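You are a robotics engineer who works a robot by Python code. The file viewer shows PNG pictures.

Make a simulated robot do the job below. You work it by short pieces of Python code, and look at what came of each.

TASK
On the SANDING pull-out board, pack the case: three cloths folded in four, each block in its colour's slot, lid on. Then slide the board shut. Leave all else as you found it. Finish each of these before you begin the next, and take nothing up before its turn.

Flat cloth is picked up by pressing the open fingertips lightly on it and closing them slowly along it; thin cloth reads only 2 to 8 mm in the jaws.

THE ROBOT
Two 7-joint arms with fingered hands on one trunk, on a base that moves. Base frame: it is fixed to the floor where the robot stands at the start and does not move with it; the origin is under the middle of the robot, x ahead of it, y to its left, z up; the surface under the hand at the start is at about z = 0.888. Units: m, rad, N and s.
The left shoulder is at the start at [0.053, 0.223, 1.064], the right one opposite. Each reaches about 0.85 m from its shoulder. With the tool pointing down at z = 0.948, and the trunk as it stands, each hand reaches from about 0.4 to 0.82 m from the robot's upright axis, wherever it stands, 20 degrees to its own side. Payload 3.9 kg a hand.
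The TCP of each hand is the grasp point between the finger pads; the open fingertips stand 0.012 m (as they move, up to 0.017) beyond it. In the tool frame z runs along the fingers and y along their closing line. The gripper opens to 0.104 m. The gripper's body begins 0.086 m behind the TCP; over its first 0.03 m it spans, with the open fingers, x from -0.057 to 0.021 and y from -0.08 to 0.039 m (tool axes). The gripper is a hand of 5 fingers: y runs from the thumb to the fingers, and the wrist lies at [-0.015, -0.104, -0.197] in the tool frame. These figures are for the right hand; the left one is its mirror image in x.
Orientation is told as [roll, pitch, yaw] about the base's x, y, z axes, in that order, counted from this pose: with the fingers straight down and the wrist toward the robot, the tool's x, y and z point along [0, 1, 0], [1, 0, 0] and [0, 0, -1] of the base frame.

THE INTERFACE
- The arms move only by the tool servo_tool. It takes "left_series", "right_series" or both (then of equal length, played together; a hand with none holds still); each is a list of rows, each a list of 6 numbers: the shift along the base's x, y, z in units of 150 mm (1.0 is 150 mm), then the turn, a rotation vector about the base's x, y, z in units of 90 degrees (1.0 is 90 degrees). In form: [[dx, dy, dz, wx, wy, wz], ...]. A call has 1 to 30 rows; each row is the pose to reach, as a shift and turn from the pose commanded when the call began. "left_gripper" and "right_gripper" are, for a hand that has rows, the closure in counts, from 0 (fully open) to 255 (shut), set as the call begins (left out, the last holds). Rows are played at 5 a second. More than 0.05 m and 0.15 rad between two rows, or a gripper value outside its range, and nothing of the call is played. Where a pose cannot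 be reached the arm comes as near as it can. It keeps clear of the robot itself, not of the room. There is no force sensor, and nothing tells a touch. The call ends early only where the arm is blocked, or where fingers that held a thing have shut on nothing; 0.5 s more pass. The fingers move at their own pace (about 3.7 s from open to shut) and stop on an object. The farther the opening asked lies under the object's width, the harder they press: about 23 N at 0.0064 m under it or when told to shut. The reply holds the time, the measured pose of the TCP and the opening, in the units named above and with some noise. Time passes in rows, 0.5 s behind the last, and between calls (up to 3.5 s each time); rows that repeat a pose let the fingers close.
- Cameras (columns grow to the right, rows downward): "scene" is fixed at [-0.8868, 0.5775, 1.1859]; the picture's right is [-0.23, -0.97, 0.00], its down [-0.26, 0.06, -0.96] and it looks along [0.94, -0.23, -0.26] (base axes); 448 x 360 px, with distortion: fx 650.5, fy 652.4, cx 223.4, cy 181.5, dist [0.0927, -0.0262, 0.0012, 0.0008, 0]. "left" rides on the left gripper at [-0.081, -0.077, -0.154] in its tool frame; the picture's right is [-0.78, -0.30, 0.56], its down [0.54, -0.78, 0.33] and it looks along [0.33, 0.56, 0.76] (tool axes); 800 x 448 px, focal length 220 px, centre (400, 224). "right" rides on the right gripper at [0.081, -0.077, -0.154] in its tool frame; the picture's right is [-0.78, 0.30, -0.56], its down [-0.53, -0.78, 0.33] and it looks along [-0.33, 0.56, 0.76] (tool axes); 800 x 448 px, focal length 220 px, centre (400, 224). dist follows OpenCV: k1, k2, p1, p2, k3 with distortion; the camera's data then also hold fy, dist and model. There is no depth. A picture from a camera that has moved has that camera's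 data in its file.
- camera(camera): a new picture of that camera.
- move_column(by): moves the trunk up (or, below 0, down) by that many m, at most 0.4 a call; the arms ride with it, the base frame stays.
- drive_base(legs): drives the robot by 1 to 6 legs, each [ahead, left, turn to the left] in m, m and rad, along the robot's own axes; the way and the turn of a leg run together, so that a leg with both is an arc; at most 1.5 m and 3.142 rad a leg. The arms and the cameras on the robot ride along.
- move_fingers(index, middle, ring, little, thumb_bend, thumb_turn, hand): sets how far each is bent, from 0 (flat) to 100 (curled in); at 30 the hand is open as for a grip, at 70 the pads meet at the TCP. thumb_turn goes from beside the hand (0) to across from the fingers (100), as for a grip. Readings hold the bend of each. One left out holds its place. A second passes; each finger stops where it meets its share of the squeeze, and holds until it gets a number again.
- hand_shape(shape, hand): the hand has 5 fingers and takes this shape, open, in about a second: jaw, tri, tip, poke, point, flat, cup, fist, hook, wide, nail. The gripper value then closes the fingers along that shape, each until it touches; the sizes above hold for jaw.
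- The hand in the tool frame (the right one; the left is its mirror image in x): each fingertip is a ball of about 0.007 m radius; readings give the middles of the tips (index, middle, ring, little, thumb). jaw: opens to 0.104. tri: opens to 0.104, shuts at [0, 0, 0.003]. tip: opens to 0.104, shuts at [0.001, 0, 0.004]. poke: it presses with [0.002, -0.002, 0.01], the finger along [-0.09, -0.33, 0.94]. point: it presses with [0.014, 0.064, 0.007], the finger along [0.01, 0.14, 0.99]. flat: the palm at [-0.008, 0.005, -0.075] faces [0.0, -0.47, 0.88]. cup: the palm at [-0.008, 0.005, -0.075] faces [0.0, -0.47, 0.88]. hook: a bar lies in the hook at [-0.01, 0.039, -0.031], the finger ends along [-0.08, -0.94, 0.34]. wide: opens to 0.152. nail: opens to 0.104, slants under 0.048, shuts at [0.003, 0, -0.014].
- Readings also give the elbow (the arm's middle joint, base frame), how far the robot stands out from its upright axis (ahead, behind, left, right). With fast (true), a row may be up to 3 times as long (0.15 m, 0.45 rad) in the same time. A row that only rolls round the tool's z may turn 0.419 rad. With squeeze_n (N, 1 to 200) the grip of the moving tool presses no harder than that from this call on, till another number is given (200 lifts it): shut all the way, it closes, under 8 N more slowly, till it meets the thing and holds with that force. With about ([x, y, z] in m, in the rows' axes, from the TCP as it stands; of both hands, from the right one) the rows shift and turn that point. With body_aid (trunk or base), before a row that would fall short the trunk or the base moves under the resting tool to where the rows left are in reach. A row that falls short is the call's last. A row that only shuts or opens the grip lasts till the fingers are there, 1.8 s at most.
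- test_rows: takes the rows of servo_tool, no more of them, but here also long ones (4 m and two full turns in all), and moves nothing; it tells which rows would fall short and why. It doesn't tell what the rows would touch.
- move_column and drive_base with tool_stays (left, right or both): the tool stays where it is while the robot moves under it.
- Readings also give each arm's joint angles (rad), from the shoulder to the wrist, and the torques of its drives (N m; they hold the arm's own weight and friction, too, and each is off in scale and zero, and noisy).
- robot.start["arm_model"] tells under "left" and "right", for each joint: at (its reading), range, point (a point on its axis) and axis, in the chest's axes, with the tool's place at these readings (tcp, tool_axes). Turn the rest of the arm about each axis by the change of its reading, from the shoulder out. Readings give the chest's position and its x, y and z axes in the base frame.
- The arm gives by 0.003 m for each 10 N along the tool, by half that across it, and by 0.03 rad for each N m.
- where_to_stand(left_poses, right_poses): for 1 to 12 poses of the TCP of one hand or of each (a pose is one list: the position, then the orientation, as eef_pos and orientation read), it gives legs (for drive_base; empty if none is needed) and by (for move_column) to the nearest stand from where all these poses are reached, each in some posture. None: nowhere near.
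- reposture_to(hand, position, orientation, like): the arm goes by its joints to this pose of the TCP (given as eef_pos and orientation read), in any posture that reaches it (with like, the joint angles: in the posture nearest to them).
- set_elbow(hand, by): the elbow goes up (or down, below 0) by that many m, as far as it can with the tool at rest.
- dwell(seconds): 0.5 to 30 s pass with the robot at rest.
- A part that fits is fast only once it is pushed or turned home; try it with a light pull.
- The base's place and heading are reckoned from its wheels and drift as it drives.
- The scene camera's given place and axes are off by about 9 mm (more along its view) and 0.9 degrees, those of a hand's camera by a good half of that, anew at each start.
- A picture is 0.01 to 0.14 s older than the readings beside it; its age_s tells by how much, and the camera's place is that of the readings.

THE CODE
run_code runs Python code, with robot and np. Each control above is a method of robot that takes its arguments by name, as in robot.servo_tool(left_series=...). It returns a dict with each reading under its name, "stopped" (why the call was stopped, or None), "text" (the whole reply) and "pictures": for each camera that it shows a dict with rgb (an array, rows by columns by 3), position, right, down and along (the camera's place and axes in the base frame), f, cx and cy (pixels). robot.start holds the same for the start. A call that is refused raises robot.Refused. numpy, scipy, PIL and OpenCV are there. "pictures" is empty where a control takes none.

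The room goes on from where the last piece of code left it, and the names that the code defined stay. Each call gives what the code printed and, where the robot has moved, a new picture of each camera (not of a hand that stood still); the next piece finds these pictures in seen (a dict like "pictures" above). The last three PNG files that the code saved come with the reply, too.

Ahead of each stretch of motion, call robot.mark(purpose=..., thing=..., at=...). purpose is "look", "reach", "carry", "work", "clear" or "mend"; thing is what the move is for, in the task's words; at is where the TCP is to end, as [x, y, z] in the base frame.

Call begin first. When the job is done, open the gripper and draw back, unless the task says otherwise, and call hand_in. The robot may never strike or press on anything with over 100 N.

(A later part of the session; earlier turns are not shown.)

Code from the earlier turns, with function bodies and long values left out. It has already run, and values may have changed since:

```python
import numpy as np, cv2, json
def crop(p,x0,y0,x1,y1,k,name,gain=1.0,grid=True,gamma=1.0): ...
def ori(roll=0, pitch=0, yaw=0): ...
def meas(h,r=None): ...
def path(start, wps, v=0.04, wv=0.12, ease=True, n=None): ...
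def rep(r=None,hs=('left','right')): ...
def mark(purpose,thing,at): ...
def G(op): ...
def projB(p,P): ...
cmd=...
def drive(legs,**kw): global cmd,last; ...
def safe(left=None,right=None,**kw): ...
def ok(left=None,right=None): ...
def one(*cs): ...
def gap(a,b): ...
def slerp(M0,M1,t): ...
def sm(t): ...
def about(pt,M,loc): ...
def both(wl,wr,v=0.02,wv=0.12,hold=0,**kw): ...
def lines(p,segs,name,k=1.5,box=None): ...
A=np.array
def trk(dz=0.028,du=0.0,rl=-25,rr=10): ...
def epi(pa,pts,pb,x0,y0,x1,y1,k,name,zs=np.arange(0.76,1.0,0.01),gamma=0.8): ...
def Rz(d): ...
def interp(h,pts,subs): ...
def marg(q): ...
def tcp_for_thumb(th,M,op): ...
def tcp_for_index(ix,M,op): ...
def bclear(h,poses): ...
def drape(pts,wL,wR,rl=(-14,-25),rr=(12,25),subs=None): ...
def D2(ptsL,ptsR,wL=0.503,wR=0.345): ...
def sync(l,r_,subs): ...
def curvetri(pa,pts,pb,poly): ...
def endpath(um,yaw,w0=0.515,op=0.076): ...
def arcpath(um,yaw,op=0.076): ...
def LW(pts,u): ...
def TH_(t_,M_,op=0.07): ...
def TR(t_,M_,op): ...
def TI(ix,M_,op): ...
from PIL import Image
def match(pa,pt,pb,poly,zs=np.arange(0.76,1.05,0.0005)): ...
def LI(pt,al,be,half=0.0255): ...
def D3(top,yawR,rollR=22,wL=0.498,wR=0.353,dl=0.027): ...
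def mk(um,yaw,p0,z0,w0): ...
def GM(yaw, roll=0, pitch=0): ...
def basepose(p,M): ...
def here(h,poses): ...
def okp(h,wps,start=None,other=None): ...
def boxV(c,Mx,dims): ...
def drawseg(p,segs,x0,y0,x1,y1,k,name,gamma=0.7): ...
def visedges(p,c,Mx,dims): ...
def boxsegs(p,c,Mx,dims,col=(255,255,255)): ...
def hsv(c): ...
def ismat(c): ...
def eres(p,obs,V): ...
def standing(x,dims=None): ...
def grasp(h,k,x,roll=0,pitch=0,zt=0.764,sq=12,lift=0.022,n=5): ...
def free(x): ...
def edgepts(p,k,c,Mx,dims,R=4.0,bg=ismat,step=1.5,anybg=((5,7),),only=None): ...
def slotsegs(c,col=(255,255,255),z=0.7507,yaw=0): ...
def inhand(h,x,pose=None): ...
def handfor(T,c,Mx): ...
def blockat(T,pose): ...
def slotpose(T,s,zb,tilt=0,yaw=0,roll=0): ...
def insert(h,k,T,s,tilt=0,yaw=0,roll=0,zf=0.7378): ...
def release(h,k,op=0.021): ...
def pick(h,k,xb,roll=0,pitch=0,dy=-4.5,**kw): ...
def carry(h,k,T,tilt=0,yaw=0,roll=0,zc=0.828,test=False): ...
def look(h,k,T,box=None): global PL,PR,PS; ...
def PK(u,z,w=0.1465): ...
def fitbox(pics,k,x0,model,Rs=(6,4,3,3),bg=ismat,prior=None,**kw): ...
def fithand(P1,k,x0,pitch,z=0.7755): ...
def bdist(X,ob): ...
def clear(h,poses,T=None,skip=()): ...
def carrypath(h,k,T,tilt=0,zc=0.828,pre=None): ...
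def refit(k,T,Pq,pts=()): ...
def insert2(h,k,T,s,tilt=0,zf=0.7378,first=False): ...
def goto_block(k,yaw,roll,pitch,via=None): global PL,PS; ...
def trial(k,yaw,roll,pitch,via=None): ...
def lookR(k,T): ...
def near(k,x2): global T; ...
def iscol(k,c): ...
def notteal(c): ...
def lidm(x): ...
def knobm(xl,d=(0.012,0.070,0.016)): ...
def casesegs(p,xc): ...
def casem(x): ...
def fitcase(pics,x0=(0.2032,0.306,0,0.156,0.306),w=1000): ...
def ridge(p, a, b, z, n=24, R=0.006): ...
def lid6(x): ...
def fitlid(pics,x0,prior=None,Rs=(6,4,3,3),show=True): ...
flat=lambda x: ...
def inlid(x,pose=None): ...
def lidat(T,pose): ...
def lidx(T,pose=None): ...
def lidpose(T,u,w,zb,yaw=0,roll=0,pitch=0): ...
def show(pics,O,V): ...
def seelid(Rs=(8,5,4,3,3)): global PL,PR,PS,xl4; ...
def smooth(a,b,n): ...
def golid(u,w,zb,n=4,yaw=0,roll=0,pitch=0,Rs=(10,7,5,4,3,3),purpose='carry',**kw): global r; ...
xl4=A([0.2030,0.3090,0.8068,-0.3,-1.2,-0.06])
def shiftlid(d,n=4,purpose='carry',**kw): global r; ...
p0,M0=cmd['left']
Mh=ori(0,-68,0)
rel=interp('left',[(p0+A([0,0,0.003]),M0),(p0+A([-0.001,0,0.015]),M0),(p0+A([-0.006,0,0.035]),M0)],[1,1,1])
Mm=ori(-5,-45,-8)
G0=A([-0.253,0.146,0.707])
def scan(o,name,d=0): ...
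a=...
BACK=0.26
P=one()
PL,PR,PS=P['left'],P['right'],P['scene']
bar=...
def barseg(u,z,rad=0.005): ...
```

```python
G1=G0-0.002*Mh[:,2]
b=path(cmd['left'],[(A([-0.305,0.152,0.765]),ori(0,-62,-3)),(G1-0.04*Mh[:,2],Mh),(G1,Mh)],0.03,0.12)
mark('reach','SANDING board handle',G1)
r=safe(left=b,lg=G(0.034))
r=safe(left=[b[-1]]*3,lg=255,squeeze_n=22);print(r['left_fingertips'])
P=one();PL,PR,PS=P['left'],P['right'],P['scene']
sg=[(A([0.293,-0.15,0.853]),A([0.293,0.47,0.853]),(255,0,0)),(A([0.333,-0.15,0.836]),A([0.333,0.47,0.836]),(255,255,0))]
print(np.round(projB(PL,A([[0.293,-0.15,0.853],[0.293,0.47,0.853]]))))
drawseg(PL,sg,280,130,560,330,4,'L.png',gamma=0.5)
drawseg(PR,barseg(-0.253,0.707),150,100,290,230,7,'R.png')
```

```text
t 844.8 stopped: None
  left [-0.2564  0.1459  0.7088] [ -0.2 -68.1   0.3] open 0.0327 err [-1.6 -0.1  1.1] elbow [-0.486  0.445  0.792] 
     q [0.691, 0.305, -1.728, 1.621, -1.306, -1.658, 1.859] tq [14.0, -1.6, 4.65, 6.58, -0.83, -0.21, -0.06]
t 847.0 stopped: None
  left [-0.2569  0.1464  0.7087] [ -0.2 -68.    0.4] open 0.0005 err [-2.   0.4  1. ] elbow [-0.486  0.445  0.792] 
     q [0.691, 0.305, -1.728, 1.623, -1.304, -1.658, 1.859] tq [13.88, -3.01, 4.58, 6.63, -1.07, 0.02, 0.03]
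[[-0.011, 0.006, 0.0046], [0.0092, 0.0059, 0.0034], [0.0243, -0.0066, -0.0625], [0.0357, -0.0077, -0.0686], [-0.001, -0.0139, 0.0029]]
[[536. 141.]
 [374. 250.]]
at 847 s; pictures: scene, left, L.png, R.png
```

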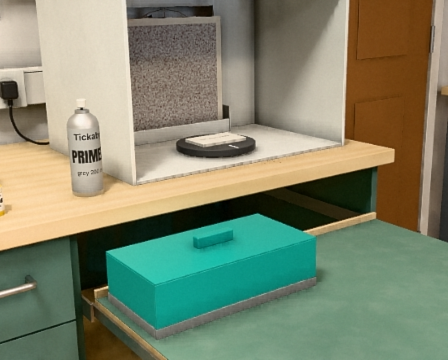

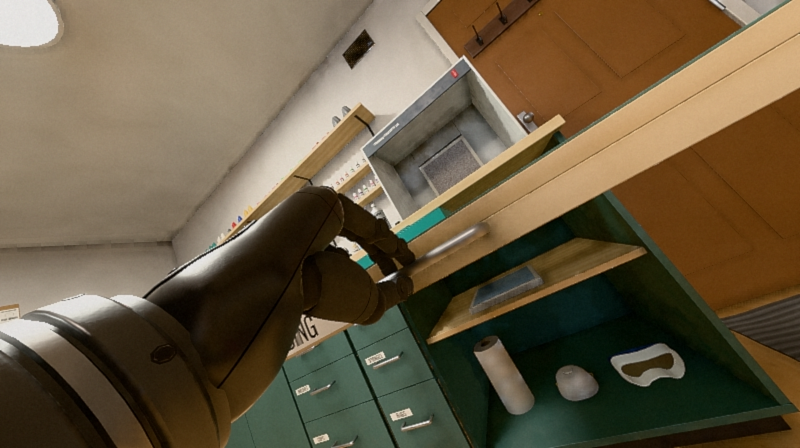

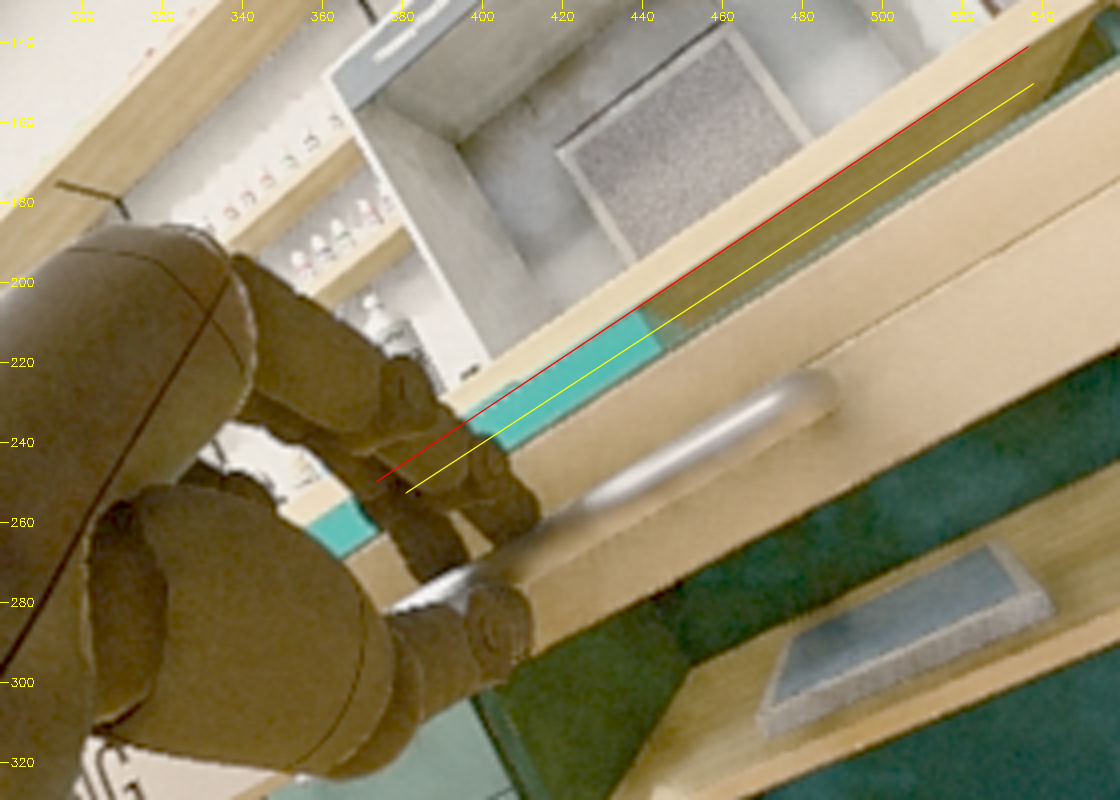

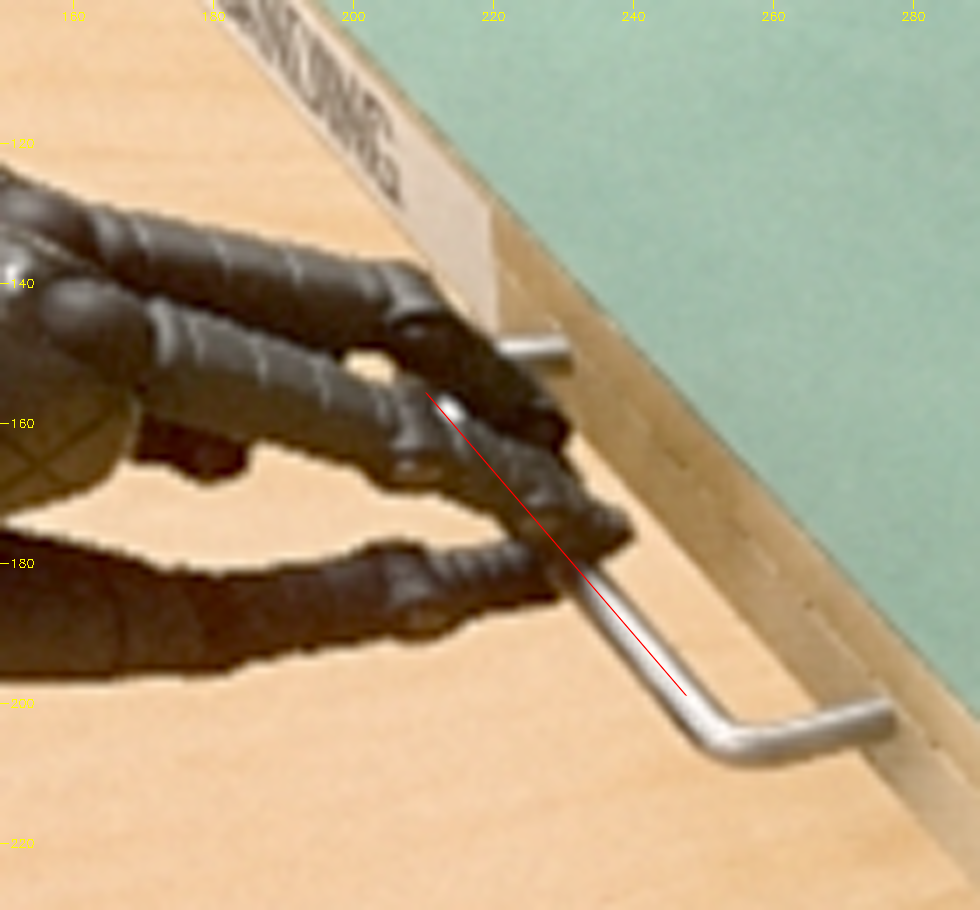

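```python
p,M=cmd['left']
mark('work','SANDING board',[0.30,0.146,0.707])
ps=smooth((p,M),(p+A([0.17,0,0]),M),12)
r=safe(left=ps);print(r['left_fingertips'])
P=one();PL,PR,PS=P['left'],P['right'],P['scene']
xs=xl4+A([0.17,0,0,0,0,0])
drawseg(PS,boxsegs(PS,*lid6(xs)),50,190,330,345,4,'S.png',gamma=0.6)
drawseg(PR,barseg(-0.083,0.707),230,60,430,220,5,'R.png')
```

```text
t 849.8 stopped: None
  left [-0.0905  0.1445  0.7087] [ -0.1 -68.    0. ] open 0.0003 err [-5.7 -1.5  1. ] elbow [-0.428  0.404  0.826] 
     q [0.89, 0.178, -1.6, 1.173, -1.148, -1.342, 2.107] tq [23.93, -1.51, 7.43, 2.14, -0.36, -0.21, -0.04]
[[-0.0064, 0.0063, 0.0049], [0.0081, 0.0056, 0.0026], [0.0246, -0.0042, -0.066], [0.0372, -0.0063, -0.0711], [0.0003, -0.013, 0.0031]]
at 850 s; pictures: scene, left, S.png, R.png
```

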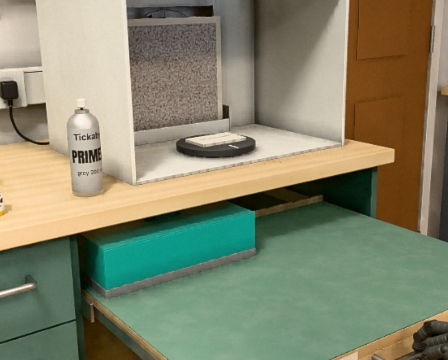

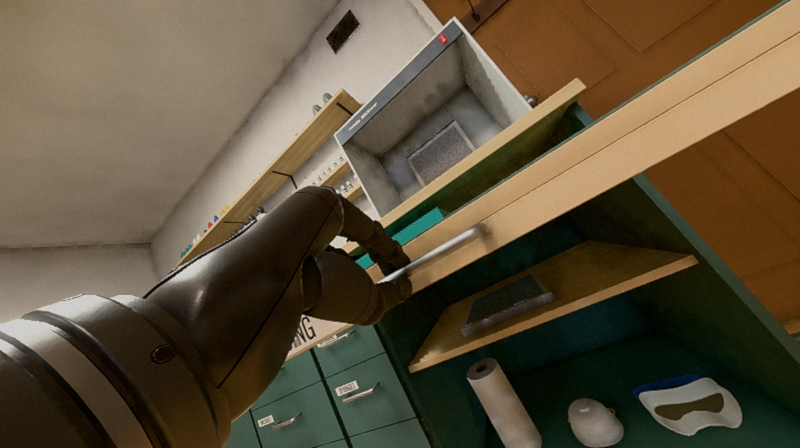

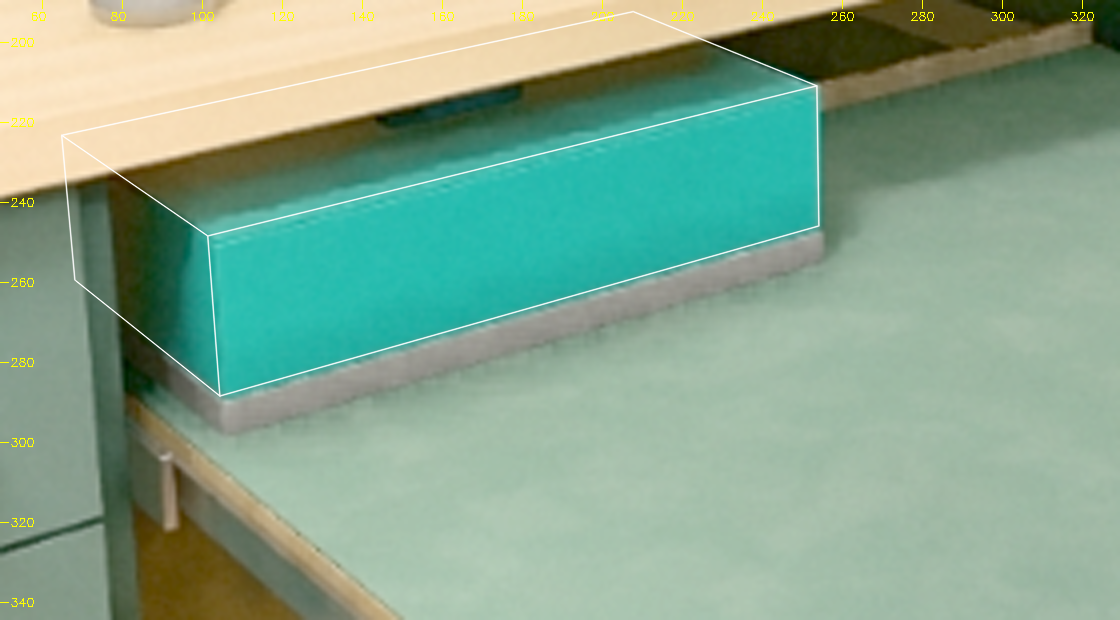

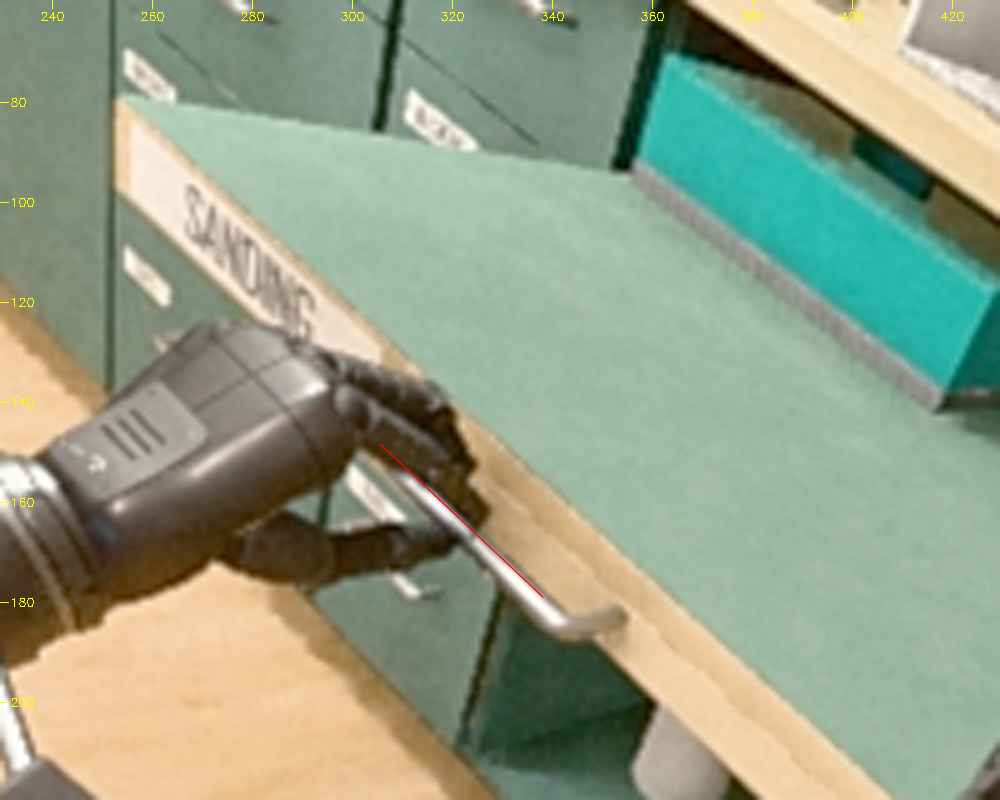

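```python
mark('work','SANDING board',[0.30,0.146,0.707])
r=drive([[0.325,0.002,0]]);rep();print(r['left_fingertips'])
P=one();PL,PR,PS=P['left'],P['right'],P['scene']
ub=meas('left')[0][0]+0.0037
drawseg(PR,barseg(ub,0.707),230,60,430,220,5,'R.png')
```

```text
base [-0.3833  0.1456  0.    ] 0.354 None
t 861.0 stopped: None
  left [0.2291 0.1473 0.7072] [ -0.  -67.8   0. ] open 0.0008 err [0. 0. 0.] elbow [-0.109  0.407  0.825] 
     q [0.888, 0.176, -1.6, 1.171, -1.147, -1.342, 2.107] tq [26.26, -1.6, 8.03, 3.24, -0.98, -0.39, 0.12]
  right [ 0.0721 -0.1489  0.8312] [ 15.3 -18.4  27.5] open 0.0248 err [0. 0. 0.] elbow [-0.303 -0.404  1.052] 
     q [0.942, 1.534, -1.08, 2.033, 1.932, -0.389, -0.304] tq [5.12, 6.46, 4.48, 1.39, 0.2, 0.86, -0.09]
[[-0.0073, 0.0061, 0.0052], [0.008, 0.0071, 0.0051], [0.0246, -0.0042, -0.066], [0.0372, -0.0063, -0.0711], [-0.0013, -0.0123, 0.0036]]
at 861 s; pictures: scene, right, left, R.png
```

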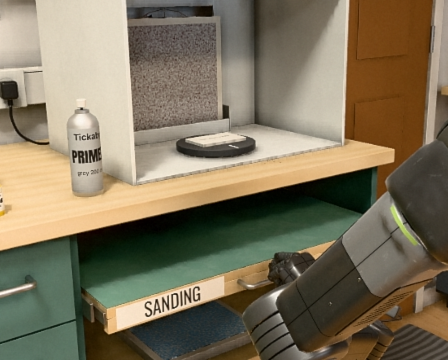

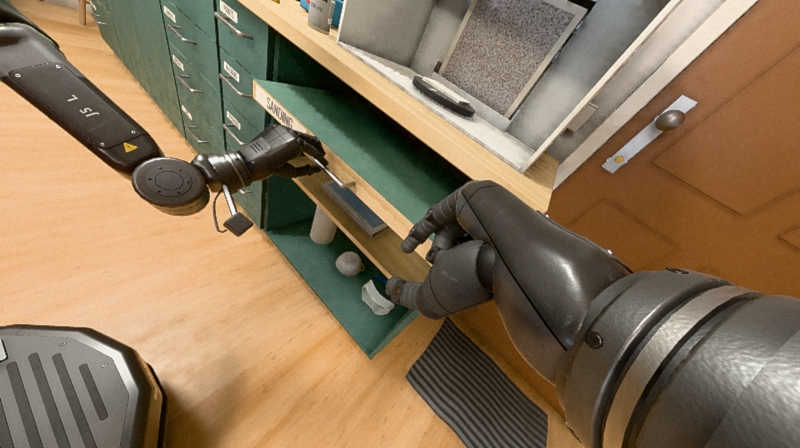

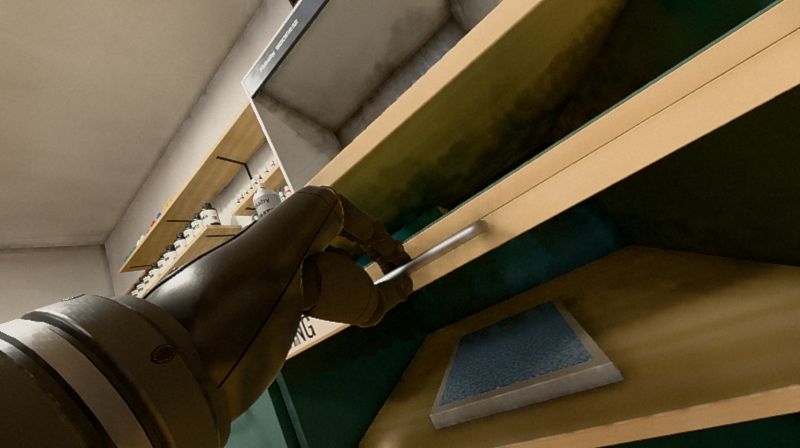

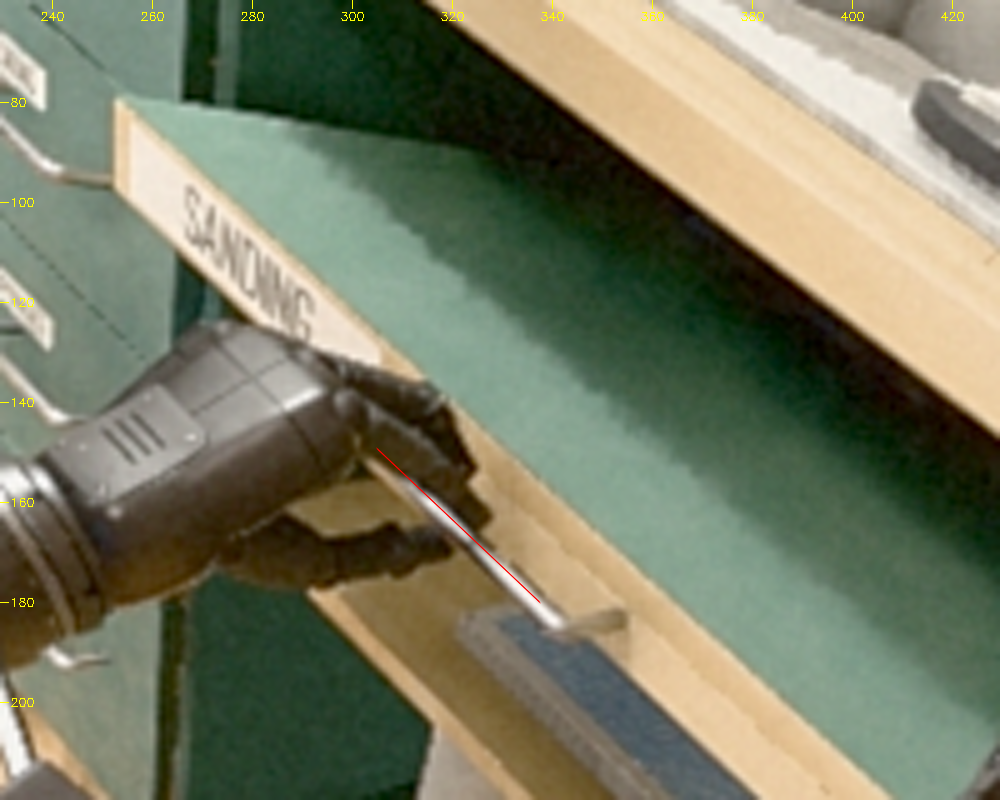

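```python
p,M=cmd['left']
mark('work','SANDING board',p+A([0.073,0,0]))
ds=[0.006,0.018,0.032,0.045,0.055,0.062,0.067,0.070,0.072,0.073,0.073]
r=safe(left=[(p+A([d,0,0]),M) for d in ds]);print(r['left_fingertips'])
P=one();PL,PR,PS=P['left'],P['right'],P['scene']
S0=robot.start['pictures']['scene']
crop(S0,40,220,260,350,5,'S0.png',gamma=0.7);crop(PS,40,220,260,350,5,'S1.png',gamma=0.7)
```

```text
t 863.7 stopped: None
  left [0.301  0.1489 0.708 ] [ -0.3 -67.8   0.5] open 0.0 err [-1.1  1.7  0.8] elbow [-0.089  0.362  0.842] 
     q [0.965, 0.044, -1.562, 0.822, -1.157, -1.182, 2.278] tq [22.76, -4.38, 4.39, 3.36, -0.6, 0.22, -0.09]
[[-0.0147, 0.0047, 0.0046], [0.0073, 0.0054, 0.0036], [0.0246, -0.0042, -0.066], [0.0372, -0.0063, -0.0711], [-0.0006, -0.0128, 0.003]]
at 864 s; pictures: scene, left, S0.png, S1.png
```

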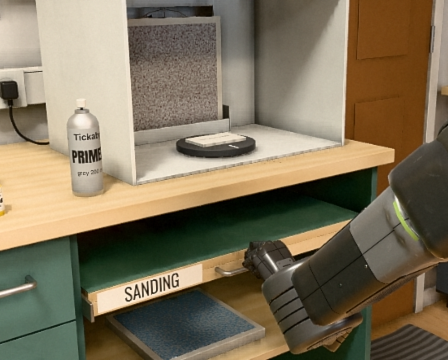

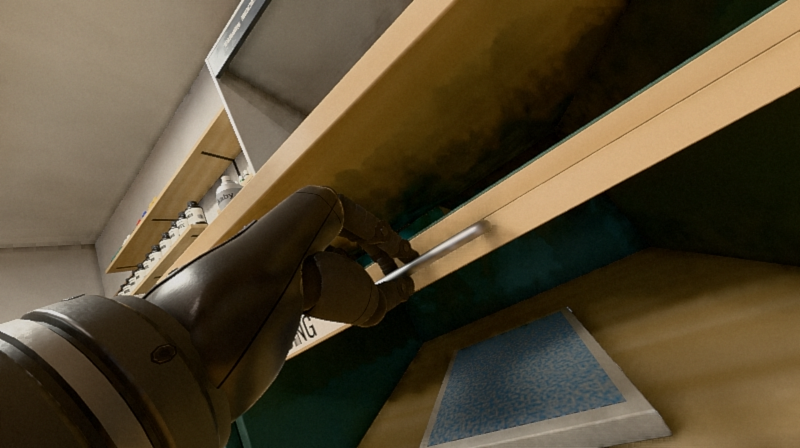

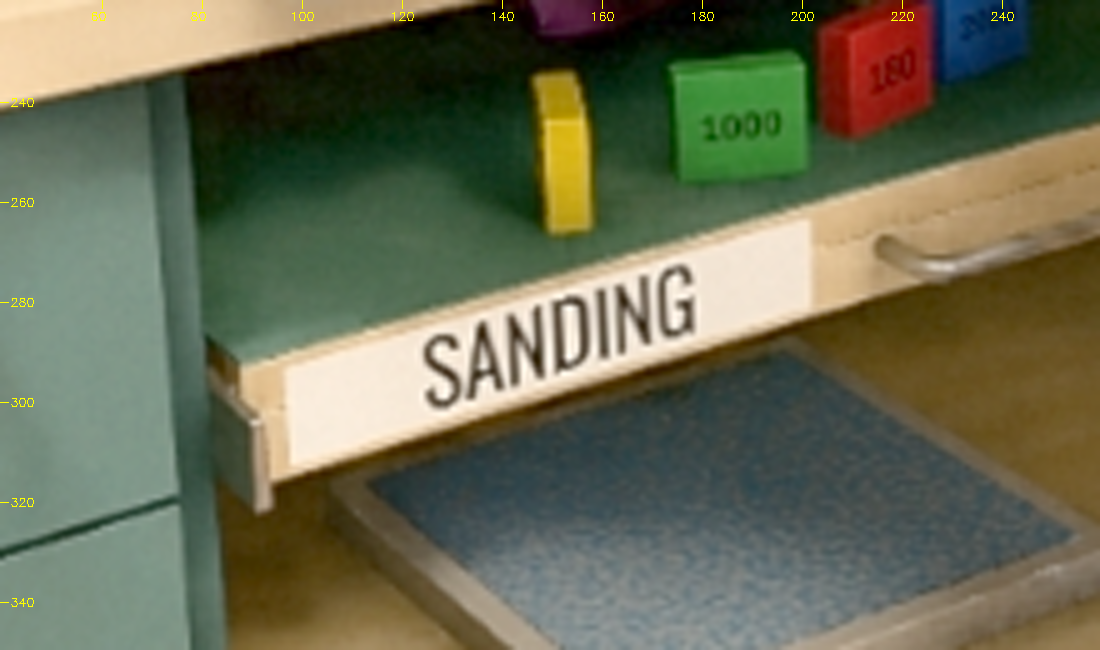

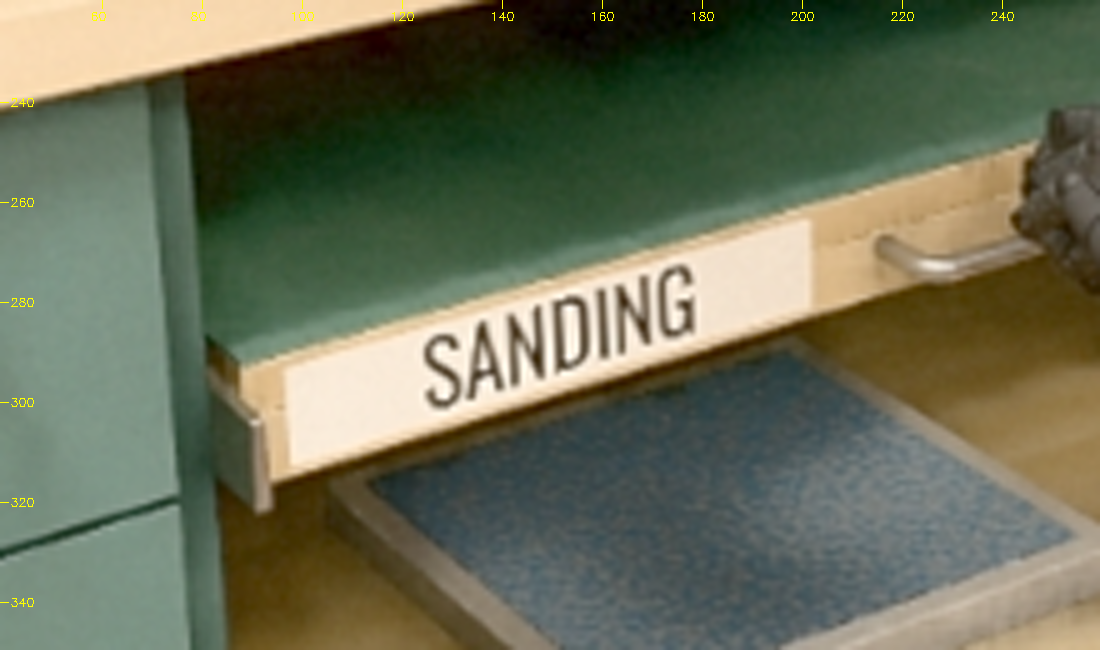

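```python
g=lambda p:cv2.cvtColor(p['rgb'][262:315,95:205],cv2.COLOR_RGB2GRAY).astype(np.float32)
win=cv2.createHanningWindow((110,53),cv2.CV_32F)
print('label shift px',cv2.phaseCorrelate(g(S0),g(PS),win))
p,M=cmd['left']
end=(A([0.15,0.19,0.80]),ori(0,-64,0))
ps=path((p+A([-0.004,0,0]),M),[(p+A([-0.045,0,0.008]),M),end],0.035,0.1)
print(ok(left=ps))
mark('clear','SANDING board',end[0])
r=safe(left=[(p+A([-0.003,0,0]),M)]*2+[(p+A([-0.004,0,0]),M)]*2,lg=G(0.03),squeeze_n=200);print(r['left_fingertips'])
assert r['left_opening']>0.018
r=safe(left=ps,lg=G(0.08))
P=one();PL,PR,PS=P['left'],P['right'],P['scene']
print('label shift px',cv2.phaseCorrelate(g(S0),g(PS),win))
xs=xl4+A([0.555,0,0,0,0,0]);q=projB(PL,xs[:3])[0].astype(int);print(q)
drawseg(PL,boxsegs(PL,*lid6(xs)),q[0]-90,q[1]-70,q[0]+90,q[1]+70,6,'L.png',gamma=0.45)
crop(PL,q[0]-90,q[1]-70,q[0]+90,q[1]+70,6,'L2.png',gamma=0.45)
```

```text
label shift px ((0.009616731326822503, 0.030346120425470247), 0.9623743323264299)
OK
t 865.8 stopped: None
  left [0.2978 0.1479 0.7075] [  0.3 -67.7  -0.2] open 0.0308 err [-0.3  0.6  0.3] elbow [-0.09   0.365  0.841] 
     q [0.962, 0.054, -1.562, 0.848, -1.157, -1.189, 2.264] tq [22.45, -2.93, 4.97, 3.58, -0.66, -0.51, 0.05]
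[[-0.0076, 0.0213, 0.0032], [0.0084, 0.0215, 0.004], [0.0248, -0.0071, -0.055], [0.0363, -0.0081, -0.0615], [-0.0004, -0.0226, 0.0029]]
t 867.7 stopped: None
  left [0.1503 0.1911 0.8006] [  0.2 -64.2  -0.2] open 0.0807 err [0.3 1.1 0.6] elbow [-0.125  0.502  0.846] 
     q [0.895, 0.48, -1.564, 1.869, -1.025, -1.471, 1.721] tq [16.94, -0.78, 6.47, 5.29, -1.03, -0.09, 0.08]
label shift px ((0.023204913411333905, 0.010885932773806672), 0.9585692220999871)
[440 250]
at 868 s; pictures: scene, left, L.png, L2.png
```

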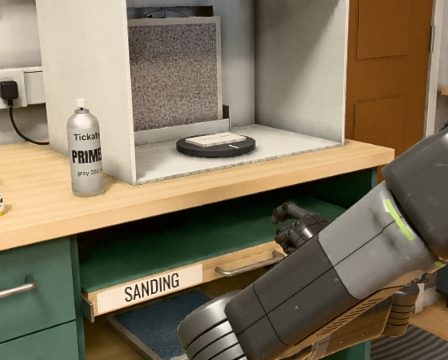

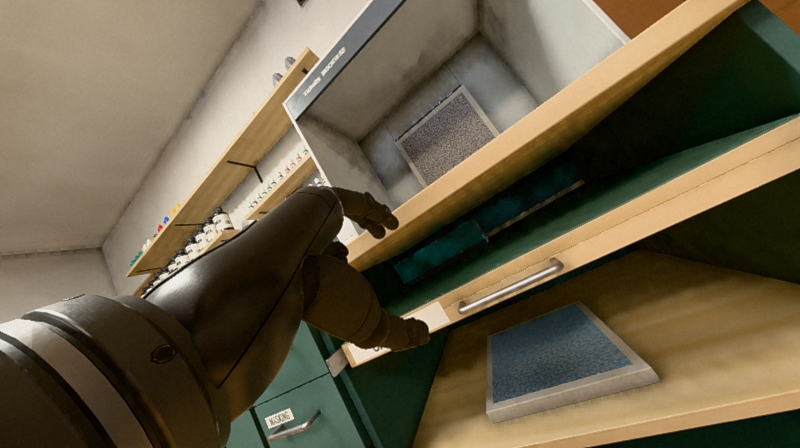

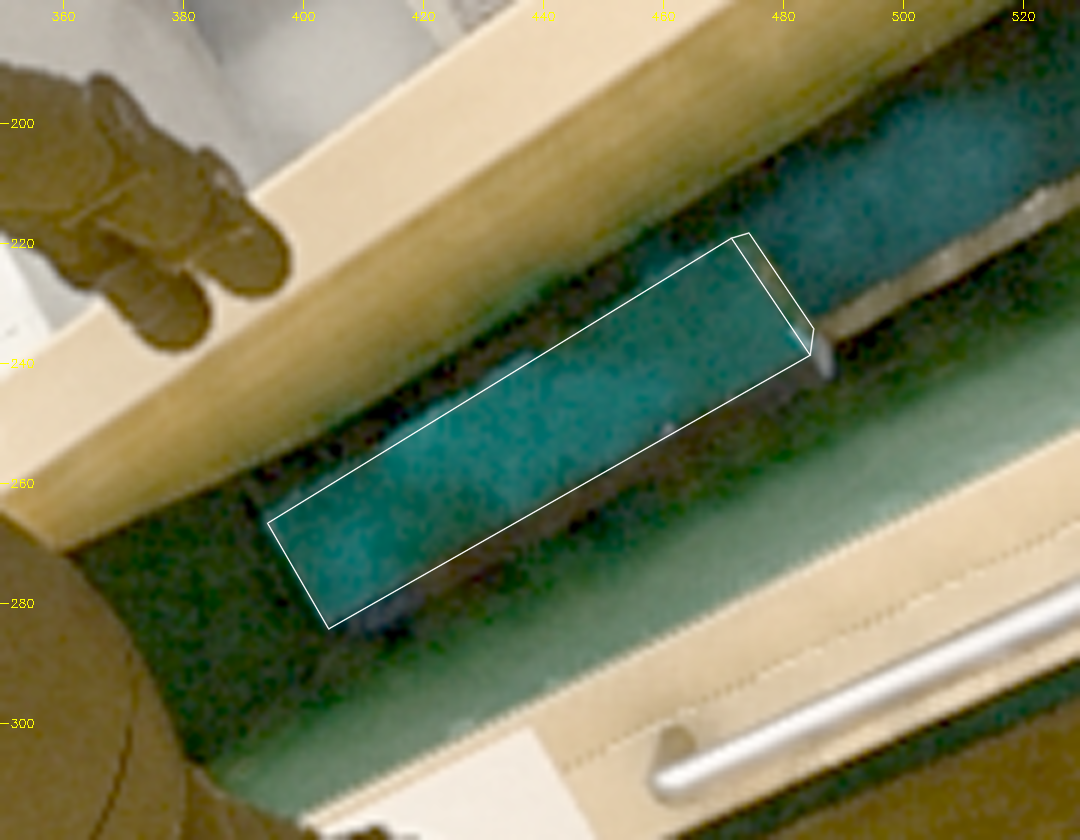

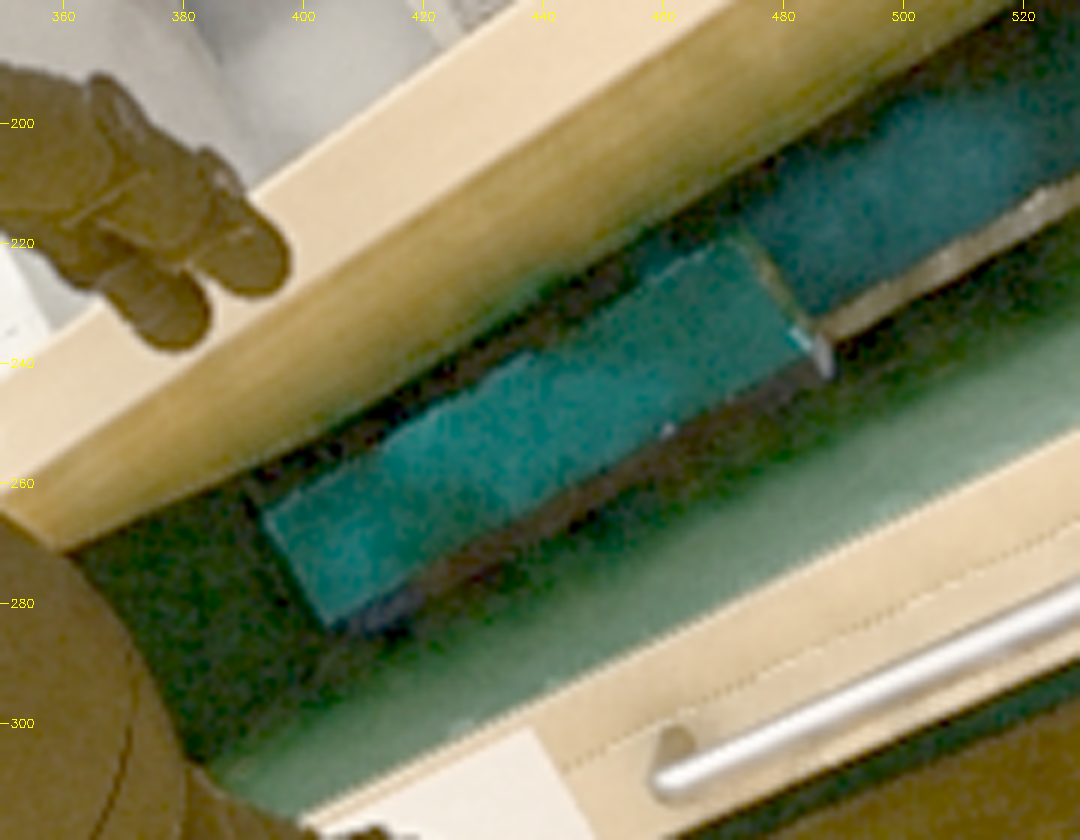

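```python
mark('clear','SANDING board',cmd['left'][0]+A([-0.04,0,0.01]))
a=smooth(cmd['left'],(cmd['left'][0]+A([-0.04,0.01,0.01]),cmd['left'][1]),5)
b=smooth(cmd['right'],(cmd['right'][0]+A([-0.04,0,0.01]),cmd['right'][1]),5)
r=safe(left=a,right=b,lg=0,rg=0)
PS=one('scene')['scene']
print('label shift px',cv2.phaseCorrelate(g(S0),g(PS),win))
Image.fromarray(np.hstack([S0['rgb'],PS['rgb']])).resize((1344,540),Image.LANCZOS).save('S.png')
```

```text
t 869.9 stopped: None
  left [0.1097 0.2001 0.8106] [  0.1 -64.3  -0.2] open 0.1037 err [-0.3  0.1  0.6] elbow [-0.139  0.516  0.843] 
     q [0.853, 0.527, -1.593, 2.007, -1.073, -1.545, 1.662] tq [15.48, -0.29, 6.13, 5.98, -0.98, -0.07, -0.01]
  right [ 0.0331 -0.1486  0.8405] [ 15.3 -18.3  27.5] open 0.0988 err [ 0.9  0.2 -0.7] elbow [-0.334 -0.405  1.083] 
     q [0.916, 1.67, -1.108, 2.157, 2.037, -0.318, -0.384] tq [4.43, 6.51, 4.25, 1.17, 0.3, 0.75, -0.11]
label shift px ((0.009814542102269286, 0.01037909529893355), 0.9640635698665807)
at 870 s; pictures: scene, right, left, S.png
```

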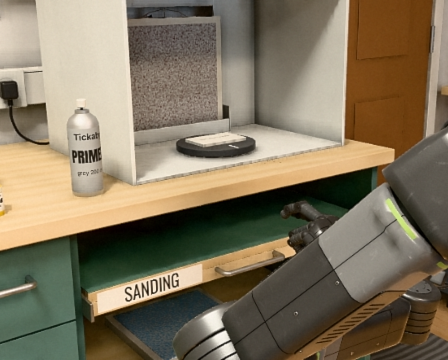

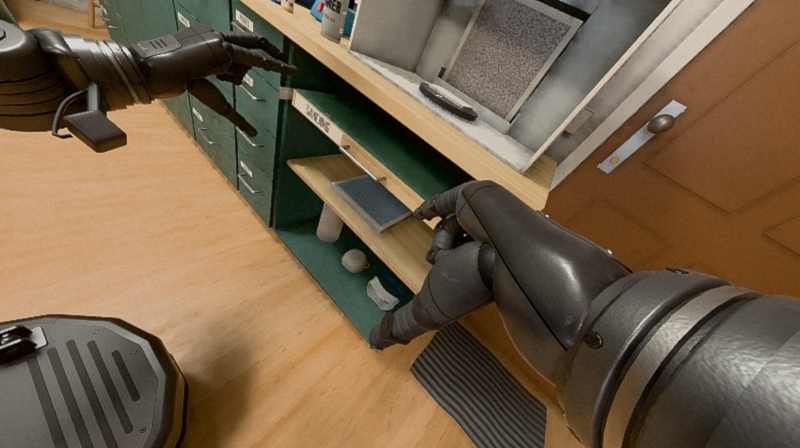

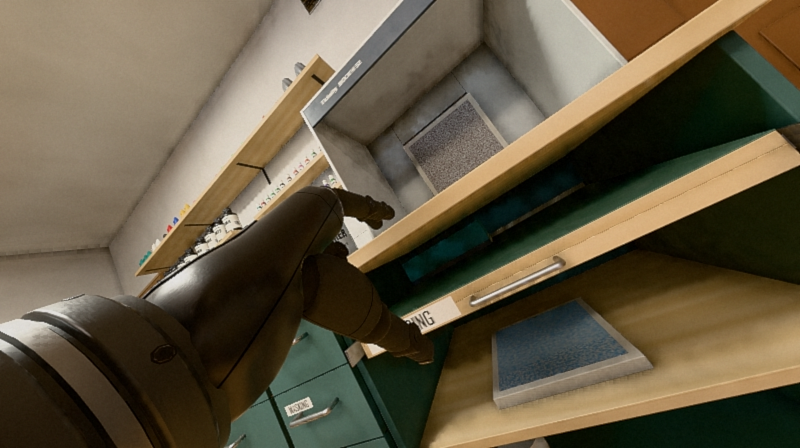

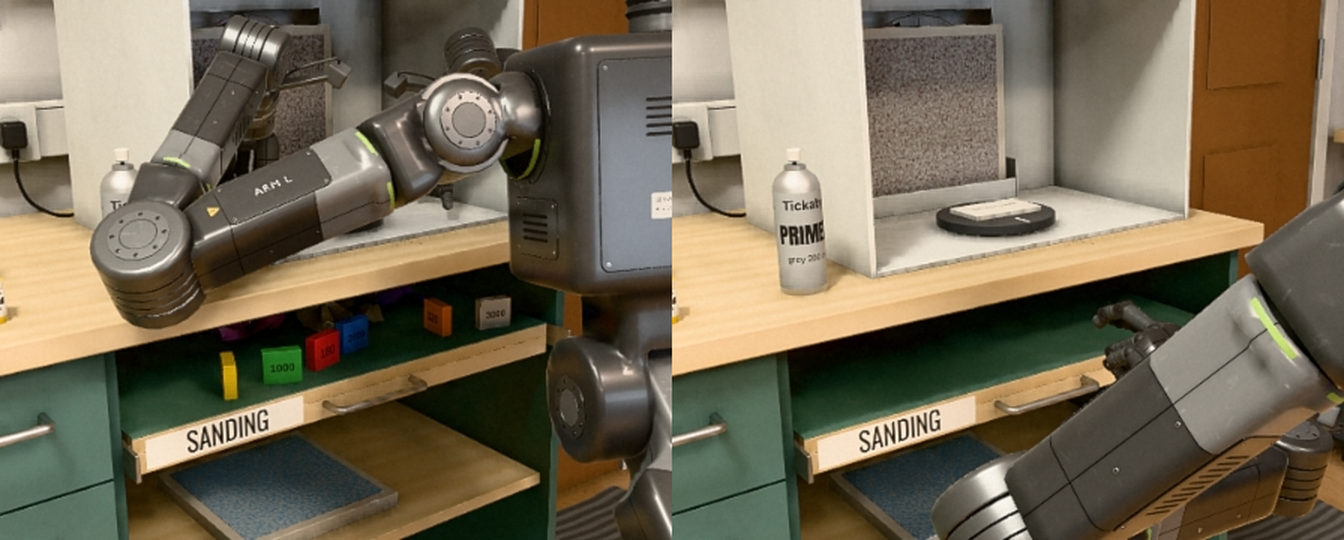

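Request:
hand_in()

```text
Handed in.
```

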